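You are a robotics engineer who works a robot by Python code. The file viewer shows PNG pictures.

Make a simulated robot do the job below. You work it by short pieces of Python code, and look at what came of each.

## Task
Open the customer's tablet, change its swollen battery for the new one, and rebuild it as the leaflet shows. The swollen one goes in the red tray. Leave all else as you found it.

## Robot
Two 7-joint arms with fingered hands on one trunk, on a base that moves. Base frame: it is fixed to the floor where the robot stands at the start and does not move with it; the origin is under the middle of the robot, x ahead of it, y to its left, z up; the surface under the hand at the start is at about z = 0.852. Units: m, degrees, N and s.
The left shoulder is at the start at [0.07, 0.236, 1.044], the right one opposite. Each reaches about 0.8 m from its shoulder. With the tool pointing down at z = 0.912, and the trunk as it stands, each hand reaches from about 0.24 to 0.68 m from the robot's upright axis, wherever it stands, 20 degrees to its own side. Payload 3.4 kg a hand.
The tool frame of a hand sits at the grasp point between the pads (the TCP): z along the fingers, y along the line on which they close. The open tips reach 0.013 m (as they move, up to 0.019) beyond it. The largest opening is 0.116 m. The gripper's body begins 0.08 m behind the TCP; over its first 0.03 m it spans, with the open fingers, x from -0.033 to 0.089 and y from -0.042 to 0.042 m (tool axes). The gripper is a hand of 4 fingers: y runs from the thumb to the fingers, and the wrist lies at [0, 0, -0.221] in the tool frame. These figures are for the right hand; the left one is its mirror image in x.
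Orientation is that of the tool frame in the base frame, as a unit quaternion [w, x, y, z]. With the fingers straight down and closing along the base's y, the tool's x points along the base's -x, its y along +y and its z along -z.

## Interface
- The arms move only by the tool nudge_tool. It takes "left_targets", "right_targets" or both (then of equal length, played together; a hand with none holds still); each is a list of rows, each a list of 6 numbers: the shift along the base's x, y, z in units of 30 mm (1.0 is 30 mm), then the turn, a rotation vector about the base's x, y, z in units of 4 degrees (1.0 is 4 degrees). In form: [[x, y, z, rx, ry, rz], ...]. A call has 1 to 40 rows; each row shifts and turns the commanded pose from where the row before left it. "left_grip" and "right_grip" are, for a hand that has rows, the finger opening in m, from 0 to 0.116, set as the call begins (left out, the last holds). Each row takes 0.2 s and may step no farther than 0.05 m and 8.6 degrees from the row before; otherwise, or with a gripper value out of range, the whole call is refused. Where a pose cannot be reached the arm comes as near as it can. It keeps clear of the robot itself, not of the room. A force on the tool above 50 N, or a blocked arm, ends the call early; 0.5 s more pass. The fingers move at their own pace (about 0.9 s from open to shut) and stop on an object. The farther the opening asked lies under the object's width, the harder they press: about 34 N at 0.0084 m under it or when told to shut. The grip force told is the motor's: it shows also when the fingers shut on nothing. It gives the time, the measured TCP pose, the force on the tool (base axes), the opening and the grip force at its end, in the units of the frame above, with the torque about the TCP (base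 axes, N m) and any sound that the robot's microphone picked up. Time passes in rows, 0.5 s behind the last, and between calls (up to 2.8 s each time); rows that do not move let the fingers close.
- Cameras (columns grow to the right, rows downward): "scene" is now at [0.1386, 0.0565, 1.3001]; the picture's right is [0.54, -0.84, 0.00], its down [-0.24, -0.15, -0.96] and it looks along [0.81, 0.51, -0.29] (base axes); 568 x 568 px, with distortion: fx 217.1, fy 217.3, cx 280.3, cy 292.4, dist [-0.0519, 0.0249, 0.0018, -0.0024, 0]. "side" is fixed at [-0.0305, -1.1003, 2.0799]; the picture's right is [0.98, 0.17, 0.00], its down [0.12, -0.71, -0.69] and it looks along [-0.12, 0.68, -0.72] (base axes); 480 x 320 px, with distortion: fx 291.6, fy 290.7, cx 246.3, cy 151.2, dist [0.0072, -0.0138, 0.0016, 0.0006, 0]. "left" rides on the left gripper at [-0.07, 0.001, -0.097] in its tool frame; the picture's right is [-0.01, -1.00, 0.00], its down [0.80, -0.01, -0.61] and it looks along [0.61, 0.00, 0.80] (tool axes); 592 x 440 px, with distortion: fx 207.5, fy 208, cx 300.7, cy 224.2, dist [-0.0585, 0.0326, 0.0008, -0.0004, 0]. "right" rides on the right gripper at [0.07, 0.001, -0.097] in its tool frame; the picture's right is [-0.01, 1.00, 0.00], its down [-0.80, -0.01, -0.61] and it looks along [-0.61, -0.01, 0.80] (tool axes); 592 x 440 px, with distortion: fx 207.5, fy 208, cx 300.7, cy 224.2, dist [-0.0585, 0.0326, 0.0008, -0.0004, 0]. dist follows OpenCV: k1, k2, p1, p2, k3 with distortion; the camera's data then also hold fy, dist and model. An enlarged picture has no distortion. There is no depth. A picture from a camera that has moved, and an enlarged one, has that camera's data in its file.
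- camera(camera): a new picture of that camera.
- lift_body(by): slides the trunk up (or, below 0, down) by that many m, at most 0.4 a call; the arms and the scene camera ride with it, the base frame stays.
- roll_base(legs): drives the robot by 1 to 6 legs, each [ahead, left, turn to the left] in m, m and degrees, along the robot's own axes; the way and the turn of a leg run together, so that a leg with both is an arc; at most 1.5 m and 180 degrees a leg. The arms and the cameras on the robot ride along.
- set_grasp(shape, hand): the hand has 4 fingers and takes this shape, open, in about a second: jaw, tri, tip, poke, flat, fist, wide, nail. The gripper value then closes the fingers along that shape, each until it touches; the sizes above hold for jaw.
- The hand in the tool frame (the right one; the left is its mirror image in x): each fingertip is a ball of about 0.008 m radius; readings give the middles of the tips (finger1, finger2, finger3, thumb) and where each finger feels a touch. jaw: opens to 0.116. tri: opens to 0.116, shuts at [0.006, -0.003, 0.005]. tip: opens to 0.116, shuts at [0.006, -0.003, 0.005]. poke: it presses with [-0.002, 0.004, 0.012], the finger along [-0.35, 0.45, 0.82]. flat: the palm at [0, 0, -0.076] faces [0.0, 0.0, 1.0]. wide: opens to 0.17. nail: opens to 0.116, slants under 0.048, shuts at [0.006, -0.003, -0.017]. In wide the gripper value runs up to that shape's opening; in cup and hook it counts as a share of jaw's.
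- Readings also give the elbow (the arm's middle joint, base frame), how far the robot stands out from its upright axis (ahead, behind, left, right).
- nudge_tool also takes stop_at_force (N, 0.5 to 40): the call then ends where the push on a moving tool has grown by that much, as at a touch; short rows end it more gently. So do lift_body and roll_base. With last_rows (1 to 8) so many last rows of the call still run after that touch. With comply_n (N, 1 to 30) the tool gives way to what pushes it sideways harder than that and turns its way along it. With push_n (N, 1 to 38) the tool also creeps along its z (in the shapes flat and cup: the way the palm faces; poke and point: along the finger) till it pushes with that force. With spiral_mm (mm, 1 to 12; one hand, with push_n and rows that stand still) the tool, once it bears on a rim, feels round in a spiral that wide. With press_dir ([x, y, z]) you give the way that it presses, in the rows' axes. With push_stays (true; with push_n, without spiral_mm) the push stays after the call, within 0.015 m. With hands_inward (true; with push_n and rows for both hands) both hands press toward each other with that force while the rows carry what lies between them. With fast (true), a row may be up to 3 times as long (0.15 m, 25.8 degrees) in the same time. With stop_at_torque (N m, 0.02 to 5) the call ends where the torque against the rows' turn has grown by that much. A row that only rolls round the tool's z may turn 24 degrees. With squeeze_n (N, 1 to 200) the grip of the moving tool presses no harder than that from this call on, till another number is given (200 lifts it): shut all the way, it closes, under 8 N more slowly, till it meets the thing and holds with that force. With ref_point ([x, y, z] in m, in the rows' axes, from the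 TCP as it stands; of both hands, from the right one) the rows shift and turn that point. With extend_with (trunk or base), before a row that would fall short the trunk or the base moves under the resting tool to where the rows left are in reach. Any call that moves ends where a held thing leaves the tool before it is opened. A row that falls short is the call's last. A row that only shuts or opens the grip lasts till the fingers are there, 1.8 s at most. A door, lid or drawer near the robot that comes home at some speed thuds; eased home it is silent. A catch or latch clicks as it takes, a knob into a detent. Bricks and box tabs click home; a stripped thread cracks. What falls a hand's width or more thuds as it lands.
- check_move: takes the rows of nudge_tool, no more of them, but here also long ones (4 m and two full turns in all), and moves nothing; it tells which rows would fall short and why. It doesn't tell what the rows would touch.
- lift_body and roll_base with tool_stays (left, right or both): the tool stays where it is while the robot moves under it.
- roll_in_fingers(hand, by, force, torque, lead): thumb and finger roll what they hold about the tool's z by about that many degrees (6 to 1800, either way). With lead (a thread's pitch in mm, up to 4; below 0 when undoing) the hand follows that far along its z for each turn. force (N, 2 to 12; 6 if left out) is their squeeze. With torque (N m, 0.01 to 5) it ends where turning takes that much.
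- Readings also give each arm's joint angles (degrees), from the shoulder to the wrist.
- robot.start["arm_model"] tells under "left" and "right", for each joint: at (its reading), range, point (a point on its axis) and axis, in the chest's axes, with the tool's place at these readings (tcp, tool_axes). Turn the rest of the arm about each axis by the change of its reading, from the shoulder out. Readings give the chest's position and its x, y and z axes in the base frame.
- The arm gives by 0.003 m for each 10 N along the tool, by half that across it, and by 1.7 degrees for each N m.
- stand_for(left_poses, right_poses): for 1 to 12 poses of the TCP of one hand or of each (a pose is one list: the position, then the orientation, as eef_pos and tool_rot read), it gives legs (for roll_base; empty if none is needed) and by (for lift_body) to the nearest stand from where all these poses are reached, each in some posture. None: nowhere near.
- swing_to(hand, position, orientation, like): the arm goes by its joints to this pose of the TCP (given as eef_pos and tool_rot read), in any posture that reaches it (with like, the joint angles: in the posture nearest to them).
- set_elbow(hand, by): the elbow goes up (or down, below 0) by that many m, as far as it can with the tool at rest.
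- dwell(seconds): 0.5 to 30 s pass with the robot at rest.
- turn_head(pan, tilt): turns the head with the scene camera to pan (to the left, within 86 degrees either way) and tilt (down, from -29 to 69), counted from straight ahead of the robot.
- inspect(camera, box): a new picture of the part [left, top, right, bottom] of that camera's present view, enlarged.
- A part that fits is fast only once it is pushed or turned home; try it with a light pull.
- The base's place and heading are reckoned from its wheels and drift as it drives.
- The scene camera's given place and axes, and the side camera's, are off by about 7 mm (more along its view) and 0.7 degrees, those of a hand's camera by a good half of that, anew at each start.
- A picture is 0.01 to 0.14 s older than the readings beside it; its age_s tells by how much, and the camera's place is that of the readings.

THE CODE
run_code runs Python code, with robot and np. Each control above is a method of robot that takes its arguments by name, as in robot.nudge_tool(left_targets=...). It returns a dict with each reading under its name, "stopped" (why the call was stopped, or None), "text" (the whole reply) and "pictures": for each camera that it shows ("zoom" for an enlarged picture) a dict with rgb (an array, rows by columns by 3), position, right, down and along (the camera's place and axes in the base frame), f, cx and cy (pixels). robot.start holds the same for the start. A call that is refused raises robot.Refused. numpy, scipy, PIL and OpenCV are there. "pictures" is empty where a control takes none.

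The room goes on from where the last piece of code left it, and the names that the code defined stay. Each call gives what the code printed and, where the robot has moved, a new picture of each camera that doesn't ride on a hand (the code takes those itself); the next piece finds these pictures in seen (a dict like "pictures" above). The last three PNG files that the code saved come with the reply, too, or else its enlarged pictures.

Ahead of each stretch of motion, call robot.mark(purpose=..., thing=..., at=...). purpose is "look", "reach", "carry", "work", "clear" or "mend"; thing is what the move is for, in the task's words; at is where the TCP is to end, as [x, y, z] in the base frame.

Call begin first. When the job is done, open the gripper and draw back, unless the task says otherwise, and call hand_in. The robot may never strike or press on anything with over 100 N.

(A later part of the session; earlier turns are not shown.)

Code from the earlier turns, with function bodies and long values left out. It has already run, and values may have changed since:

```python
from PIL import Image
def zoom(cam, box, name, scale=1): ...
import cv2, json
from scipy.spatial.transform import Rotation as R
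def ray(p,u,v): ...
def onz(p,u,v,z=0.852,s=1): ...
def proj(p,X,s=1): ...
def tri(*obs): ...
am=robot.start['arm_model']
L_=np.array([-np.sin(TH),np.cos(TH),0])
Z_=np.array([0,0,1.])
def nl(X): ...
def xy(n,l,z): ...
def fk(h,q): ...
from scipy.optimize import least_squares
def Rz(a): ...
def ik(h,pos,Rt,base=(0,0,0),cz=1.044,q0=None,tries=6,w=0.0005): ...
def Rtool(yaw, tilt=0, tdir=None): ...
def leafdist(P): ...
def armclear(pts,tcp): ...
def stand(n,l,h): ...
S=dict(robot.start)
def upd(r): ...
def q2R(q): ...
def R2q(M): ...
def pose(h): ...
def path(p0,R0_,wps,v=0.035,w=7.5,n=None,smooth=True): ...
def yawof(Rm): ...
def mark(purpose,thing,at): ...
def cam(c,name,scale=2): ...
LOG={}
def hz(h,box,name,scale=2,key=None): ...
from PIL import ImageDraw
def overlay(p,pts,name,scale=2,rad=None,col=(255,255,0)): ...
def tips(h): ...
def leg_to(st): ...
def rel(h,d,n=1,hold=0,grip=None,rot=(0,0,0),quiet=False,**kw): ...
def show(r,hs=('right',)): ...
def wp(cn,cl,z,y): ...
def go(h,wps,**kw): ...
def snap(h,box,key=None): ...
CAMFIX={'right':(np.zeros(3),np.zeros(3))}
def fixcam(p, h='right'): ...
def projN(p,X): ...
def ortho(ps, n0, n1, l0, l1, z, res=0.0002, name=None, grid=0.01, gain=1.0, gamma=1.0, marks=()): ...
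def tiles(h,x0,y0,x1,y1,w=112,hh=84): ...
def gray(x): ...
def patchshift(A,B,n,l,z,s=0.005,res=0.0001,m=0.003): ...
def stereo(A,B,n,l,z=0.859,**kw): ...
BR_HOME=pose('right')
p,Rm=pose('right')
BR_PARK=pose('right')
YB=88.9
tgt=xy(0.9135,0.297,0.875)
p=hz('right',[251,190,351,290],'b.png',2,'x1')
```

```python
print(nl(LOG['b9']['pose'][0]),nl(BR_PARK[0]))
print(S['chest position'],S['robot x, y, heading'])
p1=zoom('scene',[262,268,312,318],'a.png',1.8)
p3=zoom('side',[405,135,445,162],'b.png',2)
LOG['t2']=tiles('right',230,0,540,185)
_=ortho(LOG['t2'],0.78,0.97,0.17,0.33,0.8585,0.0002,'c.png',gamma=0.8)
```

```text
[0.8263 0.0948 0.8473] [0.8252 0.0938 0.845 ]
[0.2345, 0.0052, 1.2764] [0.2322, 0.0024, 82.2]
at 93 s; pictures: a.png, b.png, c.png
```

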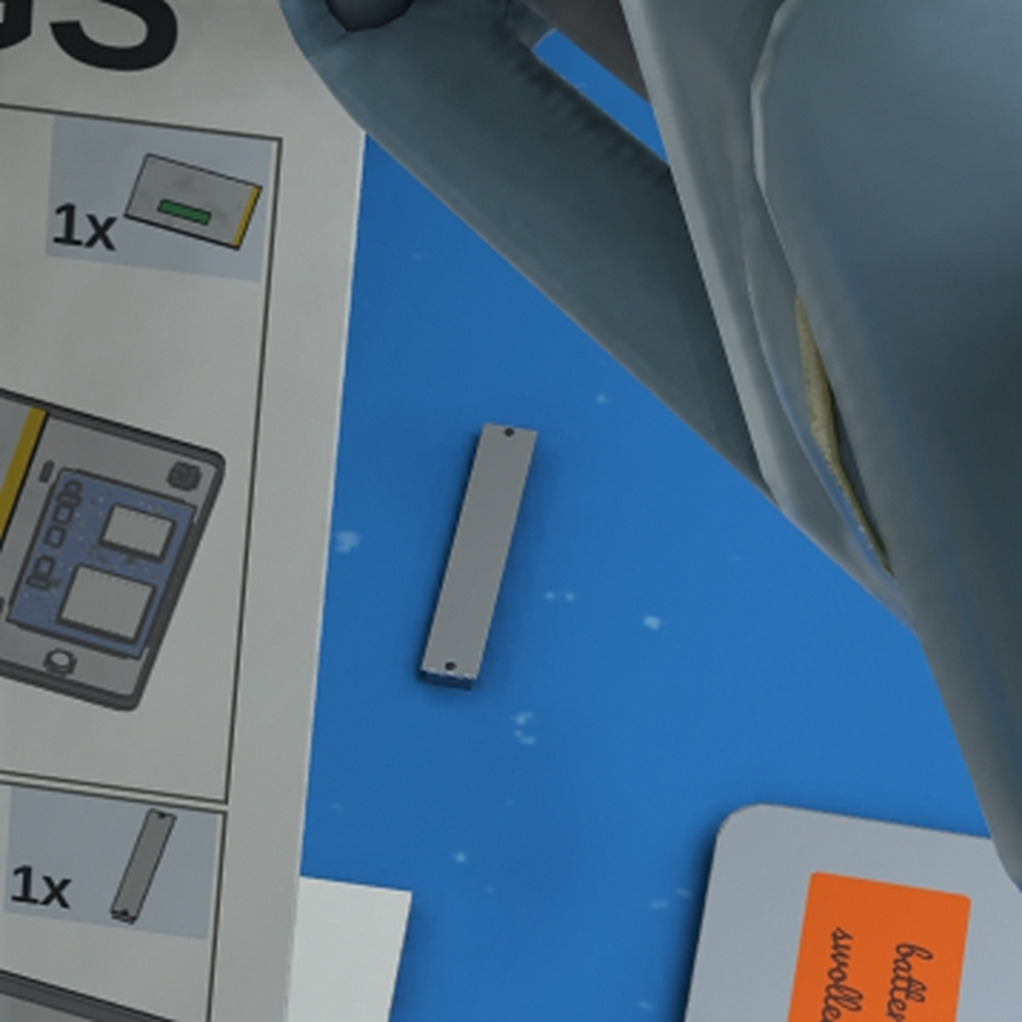

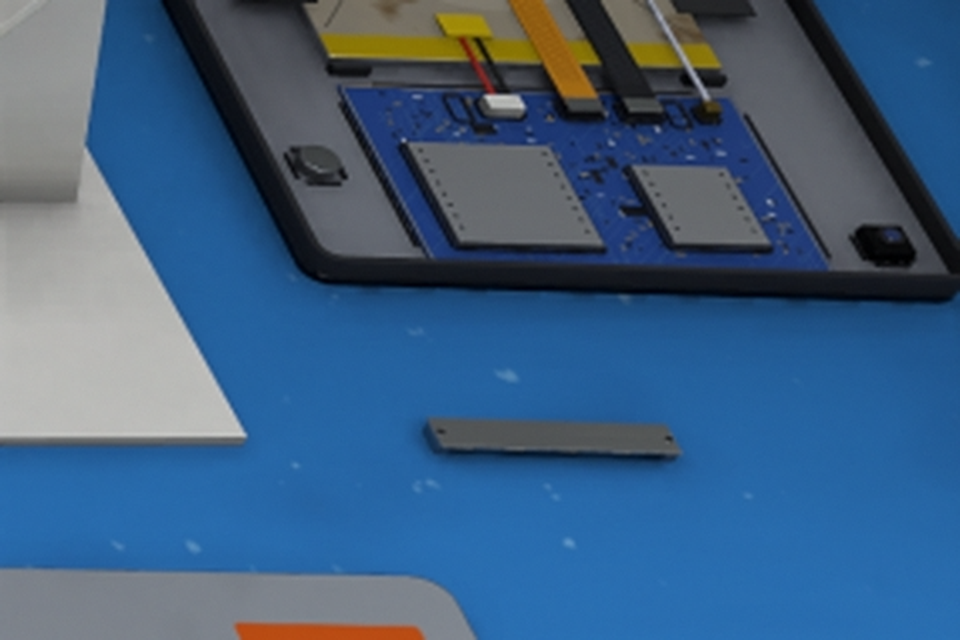

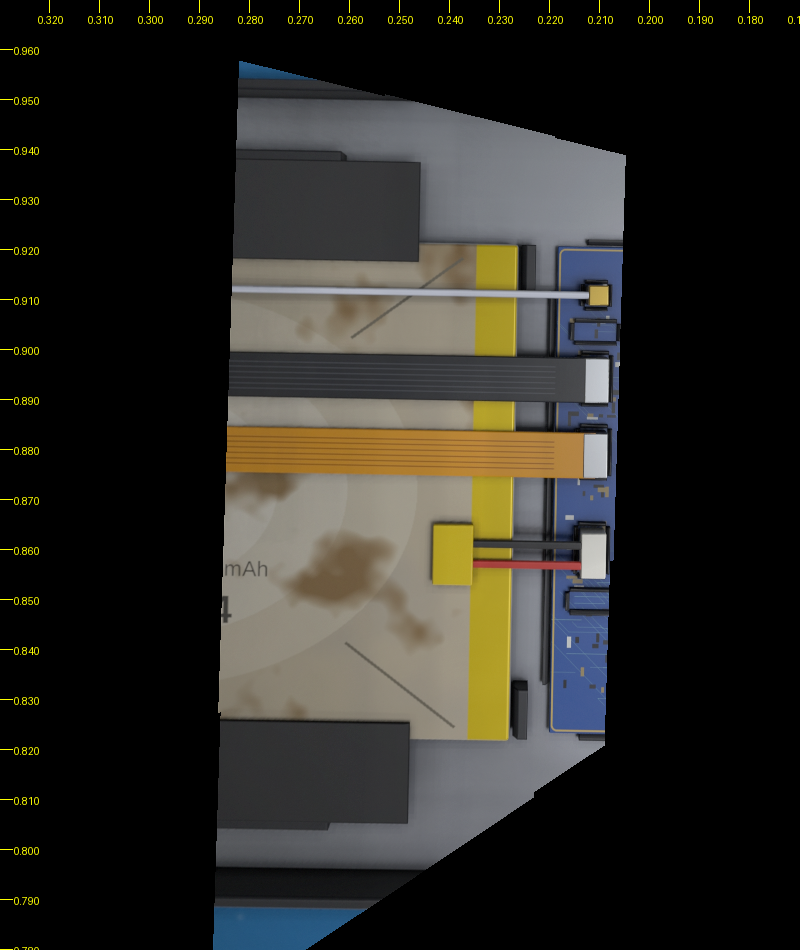

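```python
_rel=rel
def rel(h,d,*a,**kw):
    kw.pop('quiet',None);r=_rel(h,d,*a,**kw);return r
def ik2(pos,Rt,base,cz,q0,ez,h='right'):
    B=Rz(base[2]);pl=B.T@(np.array(pos)-np.array([base[0],base[1],cz]));Rl=B.T@Rt
    rg=np.array(am[h]['range']);lo=rg[:,0]+2;hi=rg[:,1]-2
    def f(q):
        p,Rm,pts=fk(h,q)
        return np.r_[(p-pl)*10,R.from_matrix(Rm@Rl.T).as_rotvec()*2,(pts[3][2]-ez)*0.15]
    s=least_squares(f,np.clip(np.array(q0,float),lo+.01,hi-.01),bounds=(lo,hi),max_nfev=60)
    p,Rm,pts=fk(h,s.x)
    return np.linalg.norm(s.fun[:6]),s.x,(B@pts.T).T+np.array([base[0],base[1],cz])
PS=[('farstrip',(0.93,0.30,.85),89),('short',(0.848,0.376,.85),179),('plugL',(0.915,0.36,.85),89),('nearstrip',(0.817,0.30,.85),89),('lead',(0.86,0.227,.85),89),('pk1',(0.945,0.03,.845),89),('pk2',(0.94,-0.12,.845),89),('pk3',(0.825,-0.06,.845),179),('cover',(0.655,-0.017,.885),91),('red',(0.92,-0.3,.88),85),('newbat',(0.64,-0.33,.87),270)]
for st,cz in [((0.26,0.015,85),1.276),((0.25,0.02,78),1.276),((0.25,0.02,78),1.22)]:
    print(st,cz)
    for nm,P,y in PS:
        e,q,pts=ik2(xy(*P),Rtool(y),stand(*st),cz,[50,90,-80,80,-90,60,160-y-20],0.03)
        print('  ',nm,round(e,3),q.round(0),round(armclear(pts,xy(*P)),3),nl(pts[3]).round(2))
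```

```text
(0.26, 0.015, 85) 1.276
   farstrip 0.0 [  94.   77. -145.   59.  -57.   49.   56.] 0.135 [0.77 0.12 1.26]
   short 0.0 [  97.   68. -145.   68.  -65.   48.  -15.] 0.105 [0.76 0.16 1.27]
   plugL 0.0 [  89.   64. -145.   49.  -46.   50.   55.] 0.118 [0.75 0.17 1.25]
   nearstrip 0.0 [ 107.   89. -145.   92.  -91.   52.   88.] 0.094 [0.78 0.06 1.26]
   lead 0.0 [  4. 101. -57.  92. -74.  38.  74.] 0.124 [0.78 0.05 1.31]
   pk1 0.0 [  50.  109. -120.   76.  -42.   34.   22.] 0.177 [ 0.76 -0.02  1.31]
   pk2 0.0 [  37.  101. -145.   65.   30.   38.  -38.] 0.182 [ 0.77 -0.    1.29]
   pk3 0.001 [  61.  133. -134.  103.  -74.   24.  -52.] 0.182 [ 0.7  -0.12  1.34]
   cover 0.023 [-51. 122. -68. 142. -52. -41.  51.] 0.084 [0.76 0.14 1.34]
   red 0.001 [ -58.   60. -105.   18.   82.   71.  -45.] 0.18 [ 0.71 -0.1   1.2 ]
   newbat 0.0 [ -64.   69.  -90.   88.  -81.  -66. -116.] 0.172 [ 0.74 -0.07  1.22]
(0.25, 0.02, 78) 1.276
   farstrip 0.001 [  88.   63. -142.   50.  -50.   51.   52.] 0.122 [0.76 0.12 1.25]
   short 0.0 [  93.   54. -145.   60.  -55.   48.  -20.] 0.095 [0.74 0.16 1.26]
   plugL 0.0 [  82.   50. -145.   36.  -37.   55.   49.] 0.094 [0.73 0.18 1.23]
   nearstrip 0.0 [ 102.   74. -145.   86.  -81.   48.   86.] 0.092 [0.77 0.08 1.27]
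   lead 0.0 [ 107.   90. -145.   87.  -88.   52.   76.] 0.113 [0.77 0.   1.26]
   pk1 0.0 [ 11. 102. -81.  74. -36.  34.  22.] 0.177 [ 0.76 -0.02  1.31]
   pk2 0.0 [  31.  103. -123.   66.    2.   35.  -20.] 0.208 [ 0.76 -0.05  1.3 ]
   pk3 0.0 [  66.  129. -128.  104.  -84.   32.  -44.] 0.187 [ 0.69 -0.15  1.32]
   cover 0.046 [  64.  145. -133.  142. -129.   39.   84.] 0.105 [ 0.63 -0.19  1.35]
   red 0.0 [-57.  77. -86.  34.  62.  64. -49.] 0.19 [ 0.73 -0.09  1.22]
   newbat 0.0 [ -64.   80.  -86.   94.  -82.  -61. -119.] 0.193 [ 0.74 -0.08  1.24]
(0.25, 0.02, 78) 1.22
   farstrip 0.0 [ 104.   70. -145.   60.  -62.   58.   58.] 0.102 [0.77 0.09 1.22]
   short 0.0 [ 104.   60. -145.   68.  -64.   55.  -15.] 0.094 [0.75 0.14 1.23]
   plugL 0.001 [  95.   58. -140.   49.  -54.   59.   58.] 0.093 [0.75 0.15 1.21]
   nearstrip 0.0 [ 115.   82. -145.   93.  -88.   60.   87.] 0.087 [0.77 0.04 1.22]
   lead 0.0 [  5. 100. -42.  94. -81.  53.  76.] 0.11 [ 0.77 -0.    1.25]
   pk1 0.0 [  63.  114. -107.   82.  -70.   51.   38.] 0.18 [ 0.74 -0.1   1.25]
   pk2 0.001 [  65.  124. -122.   74.  -54.   47.   11.] 0.212 [ 0.71 -0.14  1.26]
   pk3 0.0 [  78.  145. -119.  111.  -93.   53.  -46.] 0.19 [ 0.63 -0.2   1.25]
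   cover 0.301 [  7. 137. -99. 142. -27.   1.   7.] 0.115 [ 0.69 -0.03  1.4 ]
   red 0.0 [  72.  126. -145.   46.  -24.   57.  -25.] 0.217 [ 0.69 -0.16  1.24]
   newbat 0.0 [ -64.   85.  -95.  100.  -84.  -70. -119.] 0.154 [ 0.75 -0.07  1.2 ]
at 93 s; pictures: none, as the robot has not moved
```

```python
mark('reach','the coax',xy(0.9135,0.297,0.851))
r=rel('right',-0.025*L_+0.02*Z_,3,grip=0.004,squeeze_n=15)
r=upd(robot.set_elbow(hand='right',by=0.06));show(r);print(nl(np.array(S['right_elbow'])))
r=upd(robot.roll_base(legs=[leg_to(stand(0.257,0.013,85))],tool_stays='right'));show(r);print(S['robot x, y, heading'],nl(np.array(S['robot x, y, heading'][:2]+[0])),nl(np.array(S['right_elbow'])))
p3=zoom('side',[270,160,390,280],'a.png',2)
p3=zoom('side',[370,60,480,160],'b.png',2)
```

```text
right nl [0.9146 0.2722 0.8949] yaw 88.9 z [ 0.  0. -1.] F [-0.1 -0.8 -1.3] T [0.01, -0.02, -0.02] w 0.0042 gf 0.0 q [68, 57, -88, 42, -85, 70, 58]
  t 94.6 
right nl [0.9147 0.272  0.8946] yaw 88.9 z [ 0.  0. -1.] F [-1.   0.4 -0.6] T [0.0, -0.06, -0.02] w 0.0043 gf 0.1 q [89, 52, -136, 42, -51, 59, 53]
  t 95.9 right hand out of reach, approached as far as the arm can: row 1
[0.7272 0.0704 1.2526]
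right nl [0.9139 0.272  0.8951] yaw 88.9 z [ 0.004  0.001 -1.   ] F [0.2 0.5 0. ] T [-0.01, -0.03, -0.01] w 0.0043 gf 0.1 q [98, 66, -142, 59, -60, 54, 59]
  t 99.0 stops so far: 1 | stopped in leg 1: the robot was blocked (the scanner: something stands in the base's way); the commanded pose is now the measured one
[0.2428, 0.0236, 86.4] [ 0.2434 -0.0168  0.    ] [0.7539 0.061  1.28  ]
at 99 s; pictures: scene, side, a.png, b.png
```

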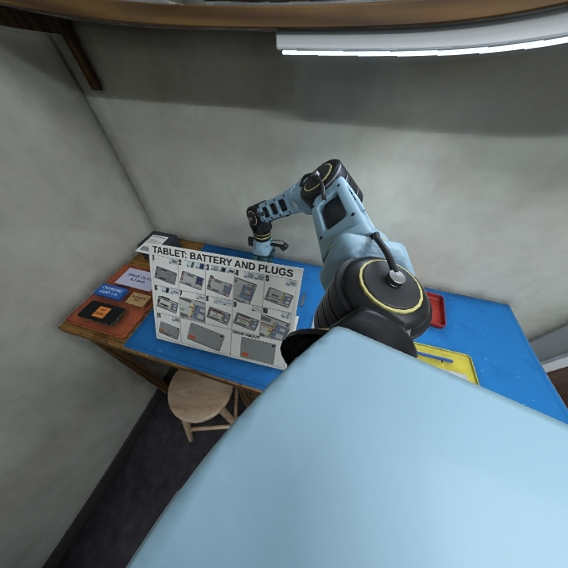

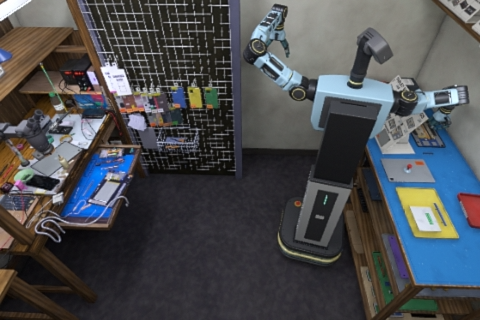

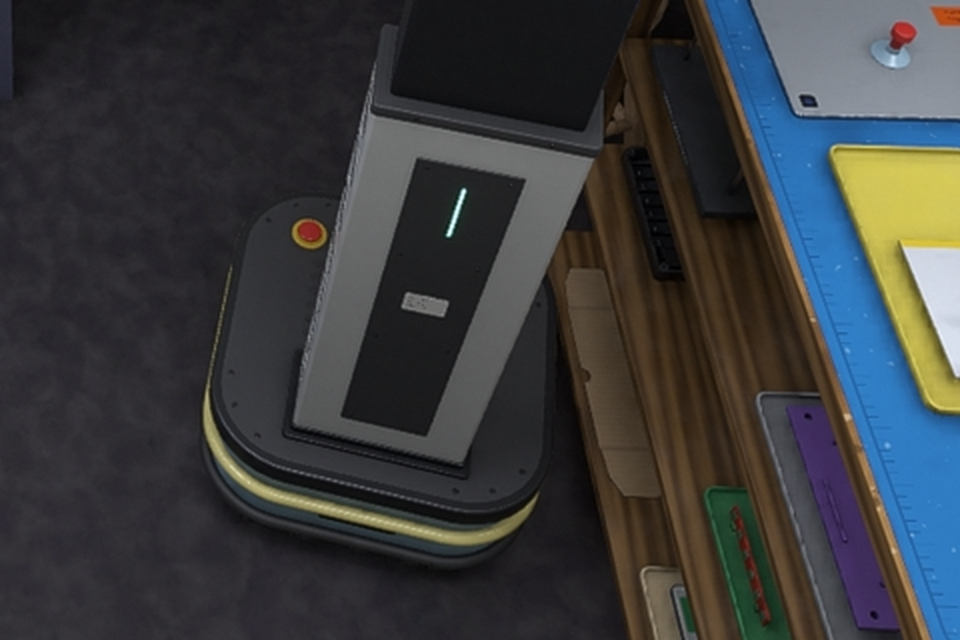

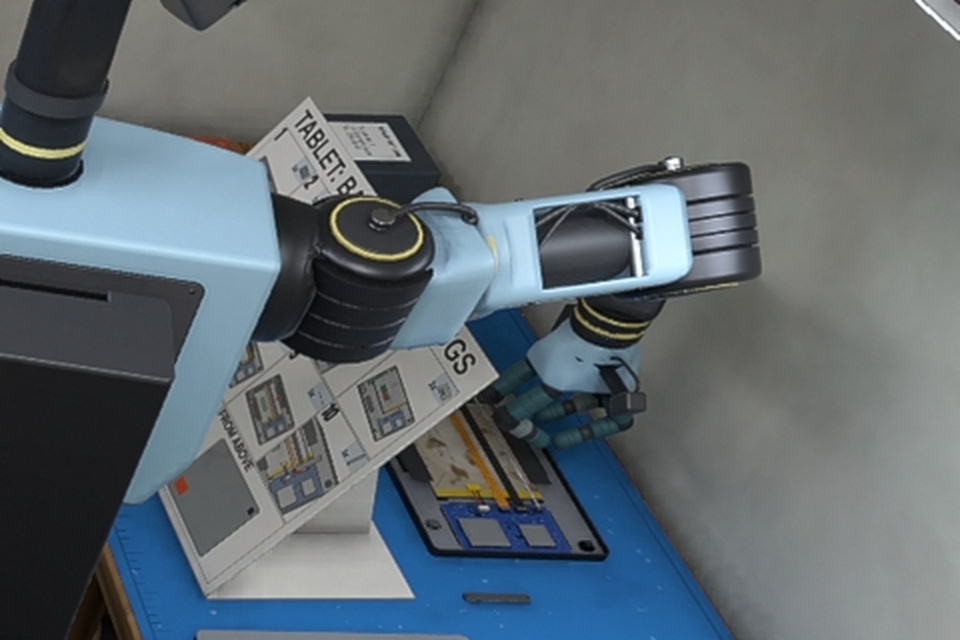

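```python
r=upd(robot.roll_base(legs=[leg_to(stand(0.243,0.012,86))],tool_stays='right'));show(r);print(S['robot x, y, heading'],nl(np.array(S['robot x, y, heading'][:2]+[0])),nl(np.array(S['right_elbow'])))
for nm,P,y in PS[:8]:
    e,q,pts=ik2(xy(*P),Rtool(y),S['robot x, y, heading'],1.276,[50,90,-80,80,-90,60,160-y-20],0.03)
    print('  ',nm,round(e,3),q.round(0),round(armclear(pts,xy(*P)),3),nl(pts[3]).round(2))
LOG['t3']=tiles('right',230,0,520,185)
_=ortho(LOG['t3'],0.78,0.97,0.15,0.33,0.8585,0.0002,'c.png',gamma=0.8)
```

```text
right nl [0.9113 0.2731 0.895 ] yaw 88.9 z [ 0.004 -0.002 -1.   ] F [-0.  -0.6 -0.4] T [0.0, 0.02, 0.03] w 0.0043 gf 0.1 q [110, 94, -140, 70, -80, 60, 62]
  t 101.2 stops so far: 1
[0.235, 0.0479, 95.5] [0.2397 0.0085 0.    ] [0.7567 0.0502 1.263 ]
   farstrip 0.0 [  88.   73. -145.   49.  -46.   50.   47.] 0.117 [0.74 0.14 1.25]
   short 0.0 [  94.   67. -145.   61.  -58.   48.  -22.] 0.093 [0.73 0.17 1.26]
   plugL 0.0 [  82.   61. -145.   37.  -35.   54.   46.] 0.092 [0.72 0.19 1.23]
   nearstrip 0.0 [ 106.   89. -145.   86.  -87.   52.   83.] 0.086 [0.76 0.07 1.26]
   lead 0.0 [ -5. 101. -50.  86. -66.  38.  66.] 0.116 [0.76 0.06 1.3 ]
   pk1 0.0 [ 10. 102. -96.  69.  -7.  33.   1.] 0.159 [0.75 0.03 1.3 ]
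   pk2 0.0 [  24.   93. -145.   57.   46.   46.  -41.] 0.157 [0.75 0.02 1.26]
   pk3 0.0 [ -49.  111.  -73.   99.   79.   34. -163.] 0.125 [0.75 0.1  1.32]
at 101 s; pictures: scene, side, c.png
```

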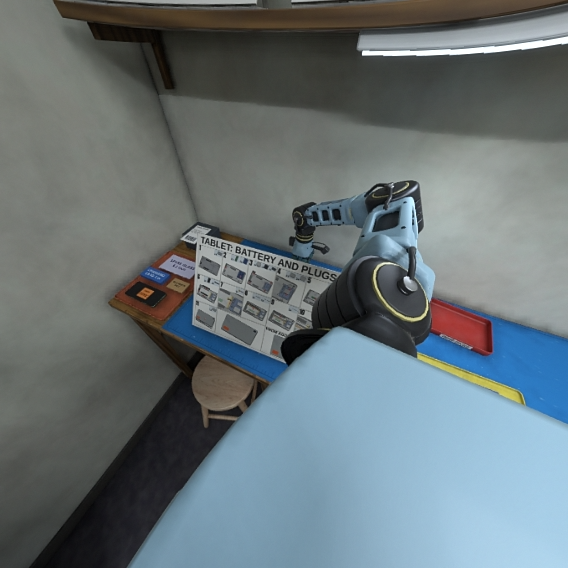

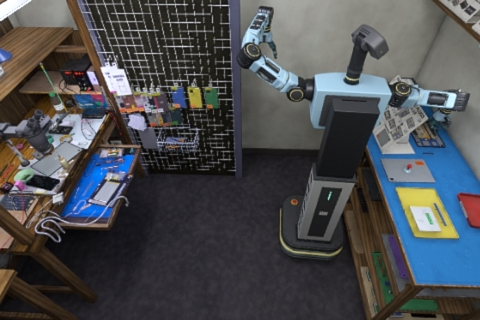

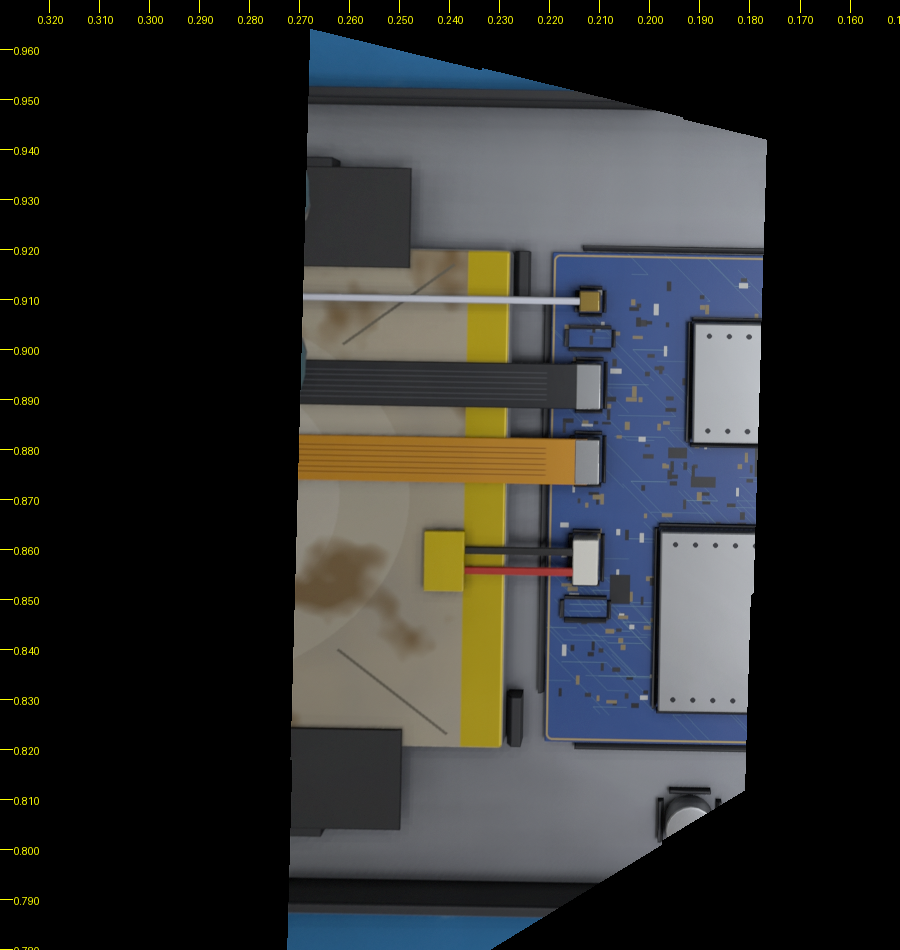

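```python
p=LOG['x1'];im=p['rgb'][215:285,240:340].astype(float)
Image.fromarray((255*np.clip(im/200,0,1)**0.7).astype(np.uint8)).resize((1000,700),Image.BICUBIC).save('a.png')
o=ortho(LOG['t3'],0.898,0.921,0.205,0.24,0.8585,0.00003,'b.png',grid=0.002)
print(p['f'])
p=LOG['b2'];im=p['rgb'][290:340,170:420].astype(float)
Image.fromarray((255*np.clip(im/130,0,1)**0.7).astype(np.uint8)).resize((1250,250),Image.BICUBIC).save('c.png')
```

```text
917.5
at 101 s; pictures: a.png, b.png, c.png
```

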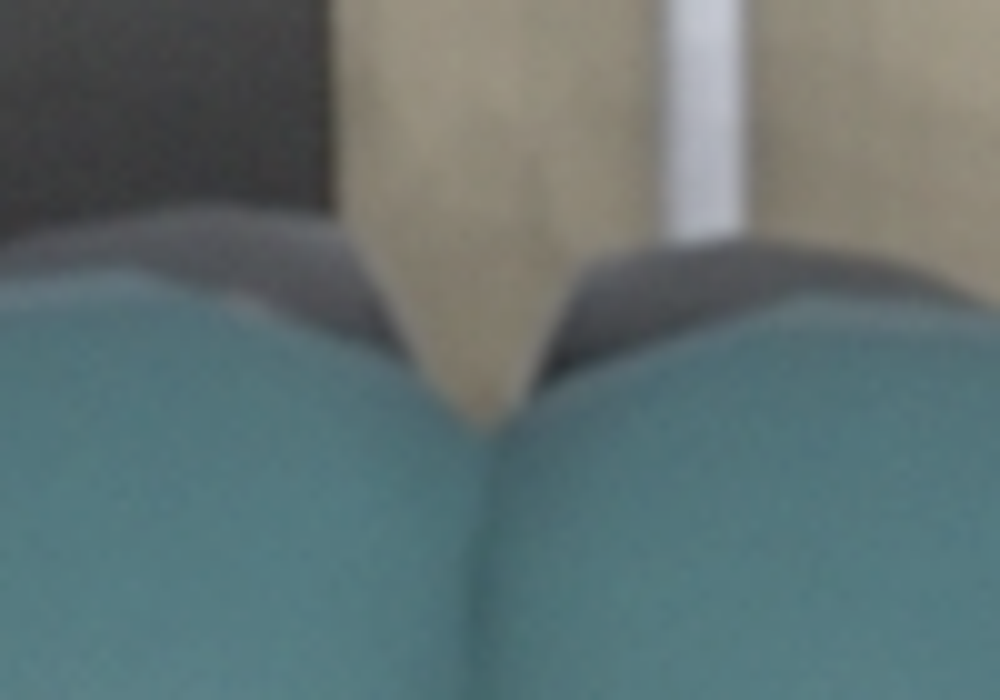

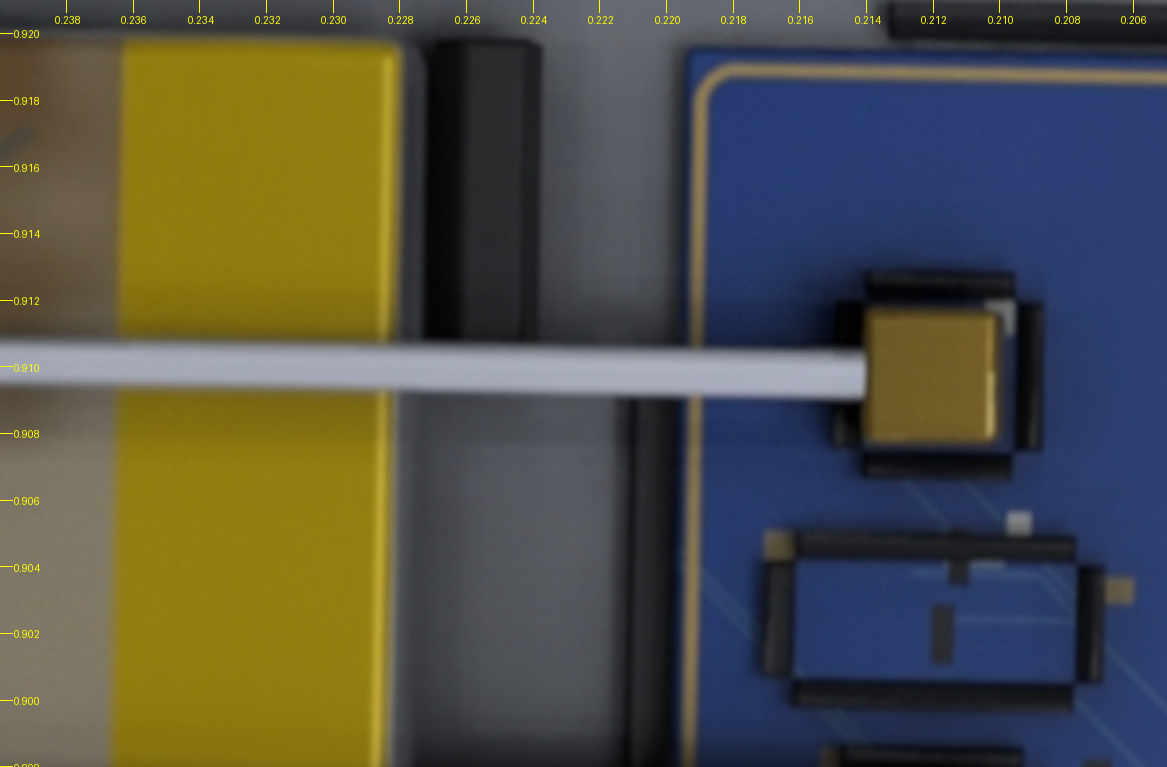

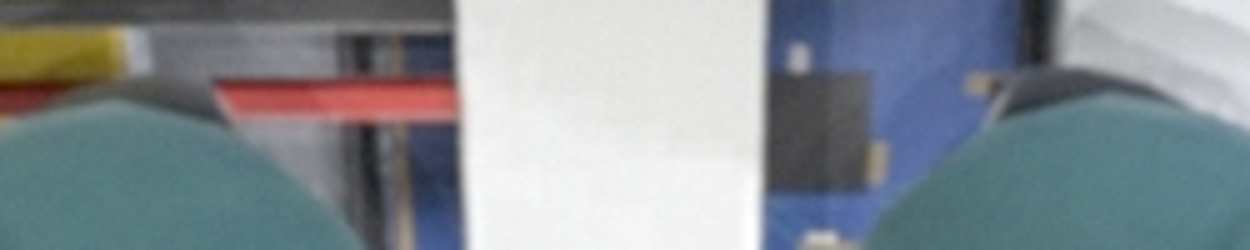

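```python
CAMFIX['right']=(np.array([-0.0017,0.0006,-0.0018]),np.zeros(3))
def toolpt(p,u,v,zt,s=1):
    # pixel -> point in tool frame on plane z_tool=zt
    q=fixcam(p);o,d=ray(q,(u+0.5)/s-0.5,(v+0.5)/s-0.5);P,Rm=p['pose'];o=Rm.T@(o-P);d=Rm.T@d
    return o+d*(zt-o[2])/d[2]
print(toolpt(LOG['x1'],287.5,257,-0.0105),toolpt(LOG['x1'],577,247,-0.018,2),toolpt(LOG['x1'],571,725,-0.018,2))
for k in('b4',): print([toolpt(LOG[k],*uv,-0.0103,2).round(4) for uv in [(497,100),(660,100),(522,620),(647,620),(577,126)]])
tgt=xy(0.9106,0.290,0.856)
mark('reach','the coax',tgt-0.005*Z_)
r=go('right',[(tgt+0.012*Z_,Rtool(YB)),(tgt,Rtool(YB))],grip=0.0,squeeze_n=4,v=0.012,hold=1);print(S['right_fingertips'],nl(np.array(S['right_elbow'])))
def strip3(key,name):
    ps=[snap('right',[251,y,351,y+75]) for y in (0,68,136,204,272)];LOG[key]=ps
    im=np.vstack([p['rgb'][:402] for p in ps[:-1]]+[ps[-1]['rgb']])
    im=(255*(im/255.)**0.8).astype(np.uint8)
    Image.fromarray(np.hstack([im[:len(im)//2],im[len(im)//2:len(im)//2*2]])).save(name);return ps
ps=strip3('x2','a.png');print(ps[0]['rgb'].shape,ps[0]['f'])
```

```text
[-0.0168 -0.0015 -0.0105] [ 0.0105 -0.0011 -0.018 ] [-0.0292 -0.002  -0.018 ]
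[array([ 0.0302, -0.0028, -0.0103]), array([ 0.0301,  0.0072, -0.0103]), array([-0.0133, -0.0029, -0.0103]), array([-0.0134,  0.007 , -0.0103]), array([ 0.0284,  0.0021, -0.0103])]
right nl [0.9126 0.2894 0.8555] yaw 88.8 z [ 0.004 -0.005 -1.   ] F [-0.3 -0.4 -0.2] T [-0.03, 0.01, -0.01] w 0.0 gf 3.6 q [95, 83, -140, 63, -65, 51, 58]
  t 103.1 stops so far: 1
[[0.0194, 0.0061, -0.0171], [-0.0185, 0.0062, -0.0175], [-0.0185, -0.0059, -0.0171], [0.0188, -0.0049, -0.0161]] [0.7577 0.0962 1.2554]
(444, 592, 3) 1194.0
at 103 s; pictures: scene, side, a.png
```

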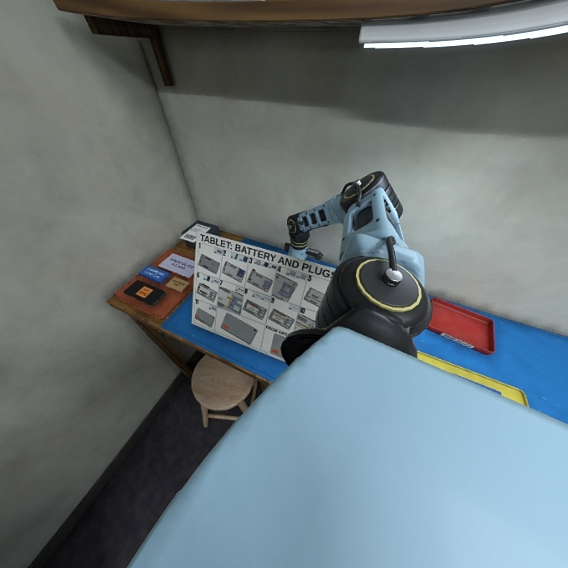

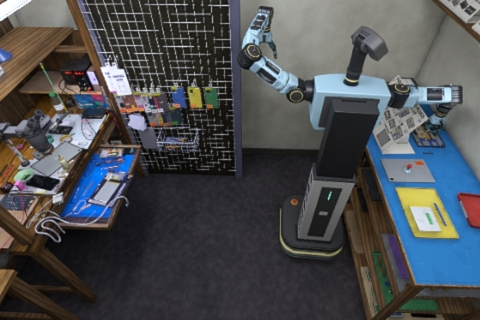

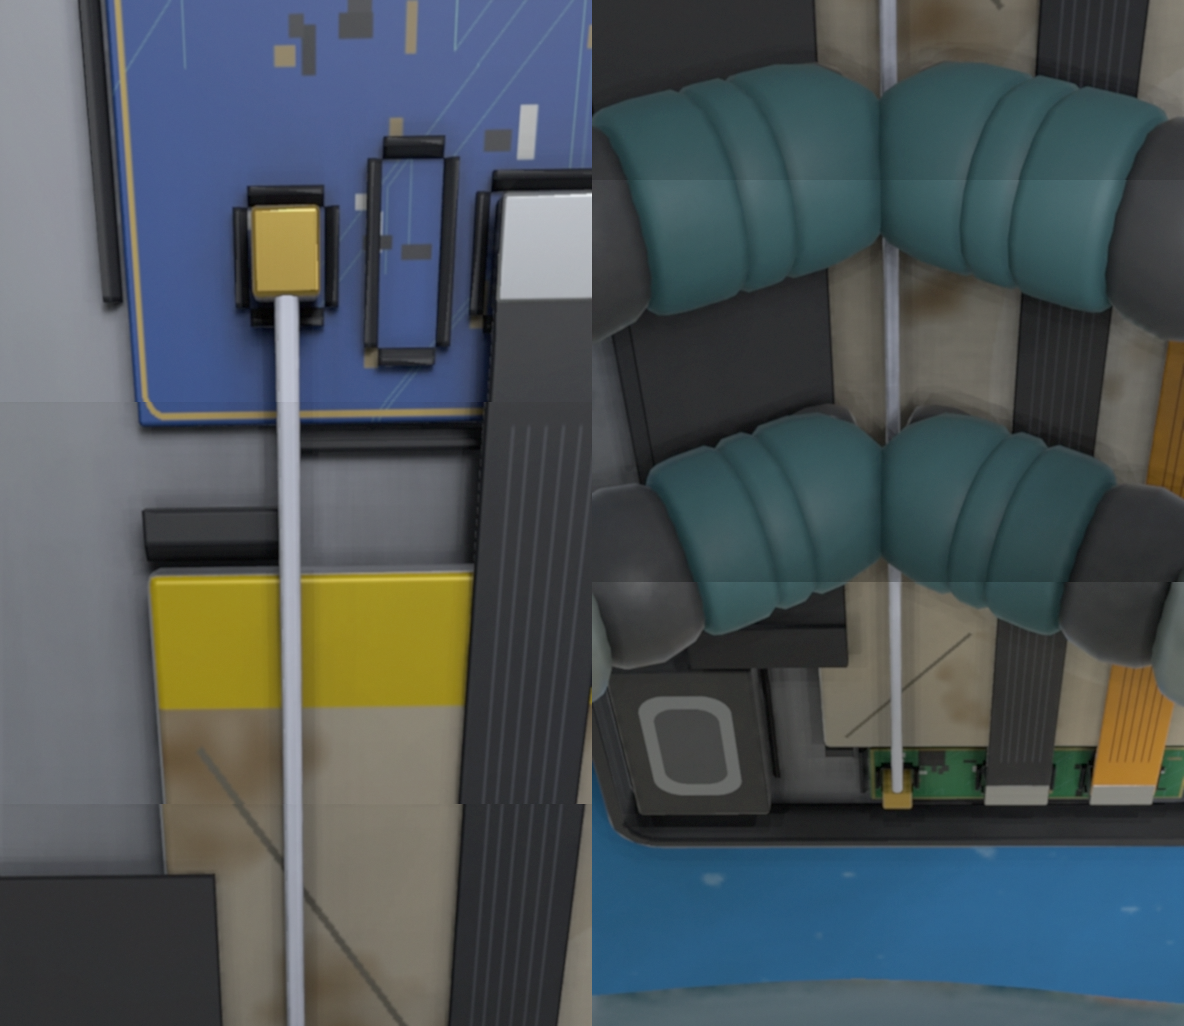

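```python
r=robot.inspect(camera='right',box=[251,0,351,75]);print(r.keys(),r['text'])
for k,v in LOG.items():
    p=v[0] if isinstance(v,list) else v
    if 'pose' in p:
        P,Rm=p['pose'];print(k,(Rm.T@(np.array(p['position'])-P)).round(4),(Rm.T@np.array(p['right'])).round(4),(Rm.T@np.array(p['along'])).round(4))
```

```text
dict_keys(['stopped', 'text', '5.75 times; it has an f, cx and cy of its own', 'pictures']) 5.75 times; it has an f, cx and cy of its own
cup1 [ 0.0699 -0.0008 -0.0979] [-0.0098  0.9999  0.0012] [-0.6063 -0.0069  0.7952]
cup2 [ 0.0694  0.0002 -0.0985] [-0.0081  1.     -0.0017] [-0.6058 -0.0035  0.7957]
cup3 [ 0.0703  0.0014 -0.0971] [-0.01    0.9999  0.0002] [-0.6042 -0.0062  0.7968]
cup4 [ 0.0697  0.0019 -0.0968] [-0.009  1.     0.   ] [-0.6058 -0.0055  0.7956]
cup5 [ 0.0701  0.0002 -0.0977] [-0.0094  0.9999 -0.0003] [-0.6049 -0.0054  0.7963]
c2 [ 0.0709  0.0016 -0.0965] [-0.0097  0.9999 -0.0019] [-0.607  -0.0043  0.7948]
cup6 [ 0.0709  0.0016 -0.0965] [-0.0097  0.9999 -0.0019] [-0.607  -0.0043  0.7948]
o1 [ 0.0696  0.0013 -0.0978] [-0.0098  0.9999 -0.0016] [-0.6056 -0.0047  0.7957]
o1z [ 0.0696  0.0013 -0.0978] [-0.0098  0.9999 -0.0016] [-0.6056 -0.0047  0.7957]
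t0 [ 0.0696  0.0013 -0.0978] [-0.0098  0.9999 -0.0016] [-0.6056 -0.0047  0.7957]
b1 [ 0.0702  0.001  -0.0984] [-0.0089  0.9999 -0.004 ] [-0.6087 -0.0022  0.7934]
t1 [ 0.0702  0.001  -0.0984] [-0.0089  0.9999 -0.004 ] [-0.6087 -0.0022  0.7934]
b2 [ 0.0695  0.0001 -0.0993] [-0.0128  0.9999 -0.0001] [-0.6073 -0.0076  0.7944]
b3 [ 0.0704  0.0027 -0.0975] [-0.0096  0.9999  0.0005] [-0.6053 -0.0062  0.796 ]
b4 [ 0.0704  0.0027 -0.0976] [-0.0096  0.9999  0.0005] [-0.605  -0.0063  0.7962]
b5 [ 0.0696  0.0024 -0.0966] [-0.008  1.     0.001] [-0.6061 -0.0056  0.7954]
b6 [ 0.0705  0.0011 -0.0968] [-0.009   0.9999  0.0001] [-0.6072 -0.0055  0.7945]
b7 [ 0.0707  0.0004 -0.0989] [-0.0076  1.      0.0008] [-0.6043 -0.0052  0.7968]
b8 [ 0.0711  0.0006 -0.0969] [-0.0116  0.9999  0.0001] [-0.6069 -0.0072  0.7948]
b9 [ 0.0703  0.0017 -0.0971] [-0.0066  1.      0.    ] [-0.607  -0.004   0.7947]
x1 [ 0.0702 -0.0006 -0.0972] [-0.008   1.     -0.0006] [-0.6075 -0.0044  0.7942]
x1f [ 0.0702 -0.0006 -0.0972] [-0.008   1.     -0.0006] [-0.6075 -0.0044  0.7942]
t2 [ 0.0702 -0.0006 -0.0972] [-0.008   1.     -0.0006] [-0.6075 -0.0044  0.7942]
t3 [ 0.0705 -0.0008 -0.0973] [-0.0092  0.9999 -0.0001] [-0.6057 -0.0055  0.7957]
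x2 [ 0.0702  0.0021 -0.0968] [-0.0074  0.9999 -0.0013] [-0.6079 -0.0034  0.794 ]
at 103 s; pictures: 202_zoom.png
```

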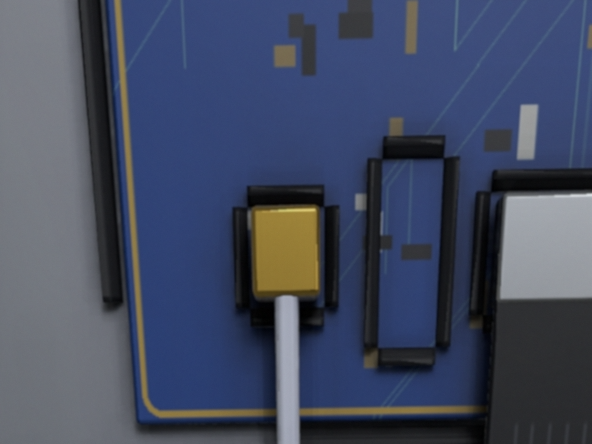

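```python
ms=[];seenpos=set()
for k,v in LOG.items():
    p=v[0] if isinstance(v,list) else v
    if 'pose' in p and tuple(p['position']) not in seenpos:
        seenpos.add(tuple(p['position']));P,Rm=p['pose'];ms.append((Rm.T@(np.array(p['position'])-P),Rm.T@np.stack([p['right'],p['down'],p['along']],1)))
tc=np.mean([m[0] for m in ms],0);Mc=R.from_matrix(np.array([m[1] for m in ms])).mean().as_matrix();print(len(ms),tc,Mc)
def campose(p):
    Rm=R.from_matrix(np.stack([p['right'],p['down'],p['along']],1)@Mc.T).as_matrix();return np.array(p['position'])-Rm@tc,Rm
for k,v in LOG.items():
    for p in (v if isinstance(v,list) else [v]): p['pose']=campose(p)
def sync():
    p=robot.camera(camera='right')['pictures']['right'];P,Rm=campose(p);S['right_eef_pos']=P;S['right_tool_rot']=R2q(Rm);p['pose']=(P,Rm);return p
def upd(r):
    for k,v in r.items():
        if k not in('pictures',): S[k]=v
    sync();return r
def snap(h,box,key=None):
    r=robot.inspect(camera=h,box=[int(b) for b in box]);p=r['pictures']['zoom']
    if h=='right': p['pose']=campose(p)
    if key: LOG[key]=p
    return p
def hz(h,box,name,scale=2,key=None):
    p=snap(h,box,key);im=Image.fromarray(p['rgb']);im.resize((int(im.width*scale),int(im.height*scale)),Image.LANCZOS).save(name);return p
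print(toolpt(LOG['x1'],287.5,257,-0.0105),toolpt(LOG['x1'],577,247,-0.018,2),toolpt(LOG['x1'],571,725,-0.018,2))
print([toolpt(LOG['b4'],*uv,-0.0103,2).round(4) for uv in [(497,100),(660,100),(522,620),(647,620),(577,126)]])
for k in ['b2','b3','b4','b5','b6','b7','b8','b9']: print(k,nl(LOG[k]['pose'][0]))
sync();print(nl(pose('right')[0]),yawof(pose('right')[1]),nl(pose('right')[1][:,2]))
def tortho(ps,x0,x1,y0,y1,zt,res=0.0001,name=None,gamma=0.8,marks=(),grid=0.005):
    # top view in the tool frame: up=+x, right=+y, plane z_tool=zt
    xs=x1-(np.arange(int(round((x1-x0)/res)))+0.5)*res;ys=y0+(np.arange(int(round((y1-y0)/res)))+0.5)*res
    T=np.stack(np.broadcast_arrays(xs[:,None],ys[None,:],np.array(zt)),-1)
    out=np.zeros(T.shape,np.float32);W=np.zeros(T.shape[:2],np.float32)
    for p in ps:
        P,Rm=p['pose'];q=fixcam(p);u,v,d=projN(q,T@Rm.T+P);H,Wd=p['rgb'].shape[:2]
        w=np.clip(np.minimum(np.minimum(u,Wd-1-u),np.minimum(v,H-1-v)),0,20)*(d>0)*(p['f']/1000)**4
        out+=cv2.remap(p['rgb'],u.astype(np.float32),v.astype(np.float32),cv2.INTER_CUBIC)*w[...,None];W+=w
    out=(255*np.clip(out/np.maximum(W,1e-9)[...,None]/255,0,1)**gamma).astype(np.uint8)
    im=Image.fromarray(out);d=ImageDraw.Draw(im)
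    if grid:
        for x in np.arange(np.ceil(x0/grid)*grid,x1,grid):
            yy=(x1-x)/res;d.line([0,yy,8,yy],fill=(255,255,0));d.text((10,yy-5),'%.0f'%(x*1000),fill=(255,255,0))
        for y in np.arange(np.ceil(y0/grid)*grid,y1,grid):
            xx=(y-y0)/res;d.line([xx,0,xx,8],fill=(255,255,0));d.text((xx-6,10),'%.0f'%(y*1000),fill=(255,255,0))
    for (x,y) in marks:
        xx=(y-y0)/res;yy=(x1-x)/res;d.line([xx-7,yy,xx+7,yy],fill=(255,0,255));d.line([xx,yy-7,xx,yy+7],fill=(255,0,255))
    if name: im.save(name)
    return im
ps=LOG['x2'];zt=pose('right')[0][2]-0.8603
print(toolpt(ps[0],286,250,zt),toolpt(ps[2],293,150,zt),toolpt(ps[3],301,220,zt),toolpt(ps[4],305,215,zt))
print('nails',toolpt(ps[3],289,250,-0.0095),'front',toolpt(ps[3],289,50,-0.017))
```

```text
19 [ 0.0702  0.001  -0.0975] [[-0.0092 -0.7952 -0.6062]
 [ 1.     -0.0075 -0.0052]
 [-0.0004 -0.6063  0.7953]]
[-0.0169 -0.0001 -0.0105] [ 0.0104  0.0004 -0.018 ] [-0.0293 -0.0005 -0.018 ]
[array([ 0.0299, -0.0044, -0.0103]), array([ 0.0298,  0.0056, -0.0103]), array([-0.0137, -0.0045, -0.0103]), array([-0.0137,  0.0054, -0.0103]), array([ 0.0281,  0.0005, -0.0103])]
b2 [0.8761 0.2151 0.856 ]
b3 [0.8754 0.2138 0.8512]
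b4 [0.875  0.2138 0.8508]
b5 [0.8749 0.2134 0.8498]
b6 [0.8752 0.2143 0.8575]
b7 [0.8262 0.0954 0.8575]
b8 [0.8261 0.0944 0.8444]
b9 [0.8263 0.094  0.8469]
[0.9113 0.2896 0.8549] 88.87936422796236 [ 0.003  -0.0025 -1.    ]
[ 0.076   0.0013 -0.0054] [ 0.0337  0.0013 -0.0054] [-0.0162  0.0016 -0.0054] [-0.0917  0.0018 -0.0054]
nails [-0.0165  0.0004 -0.0095] front [ 0.0128  0.0007 -0.017 ]
at 103 s; pictures: none, as the robot has not moved
```

```python
def tv(x,y,z=0):
    Rm=pose('right')[1];v=Rm@np.array([x,y,0.]);v[2]=0;return v+z*Z_
r=rel('right',tv(0,0.001,-0.002),1)
r=rel('right',[0,0,-0.006],5,stop_at_force=2)
r=upd(robot.nudge_tool(right_targets=[[0]*6]*4,push_n=4));show(r)
ps=strip3('x3','a.png')
r=upd(robot.nudge_tool(right_targets=[[0]*6]*3,right_grip=0.0,squeeze_n=200,push_n=4));show(r);print(S['right_fingertips'])
ps=strip3('x4','b.png')
```

```text
right nl [0.9109 0.2902 0.8523] yaw 88.9 z [ 0.005 -0.003 -1.   ] F [-0.2  0.4  0.5] T [0.03, 0.01, 0.01] w 0.0 gf 3.9 q [95, 83, -140, 63, -65, 50, 58]
  t 103.7 stops so far: 1
right nl [0.9108 0.2895 0.8504] yaw 88.9 z [ 0.004 -0.003 -1.   ] F [-0.8 -0.7  0.5] T [0.01, -0.02, 0.02] w 0.0 gf 3.8 q [90, 83, -134, 63, -66, 51, 58]
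  t 105.2 stops so far: 1 | stopped in row 5 (right hand): the force on the tool changed by as much as was asked; the commanded pose now lies on the row's line, as far along as the tool got
right nl [0.9105 0.2894 0.8503] yaw 88.9 z [ 0.004 -0.002 -1.   ] F [0.5 0.3 4.3] T [-0.07, 0.0, 0.0] w 0.0 gf 4.3 q [89, 83, -134, 62, -65, 51, 58]
  t 106.2 left_mean force: [0.17, -0.01, -0.08] | right_mean force: [0.41, 0.25, 2.75] | stops so far: 1
right nl [0.9116 0.2913 0.8487] yaw 88.9 z [ 0.003 -0.001 -1.   ] F [1.5 0.1 2.7] T [0.03, 0.01, 0.01] w 0.0 gf 34.0 q [89, 82, -134, 62, -65, 50, 58]
  t 107.1 left_mean force: [0.06, -0.41, 0.09] | right_mean force: [0.95, 0.51, 2.32] | stops so far: 1
[[0.0192, 0.0041, -0.0185], [-0.0196, 0.0054, -0.0191], [-0.0199, -0.0038, -0.018], [0.0202, -0.0049, -0.0191]]
at 107 s; pictures: scene, side, a.png, b.png
```

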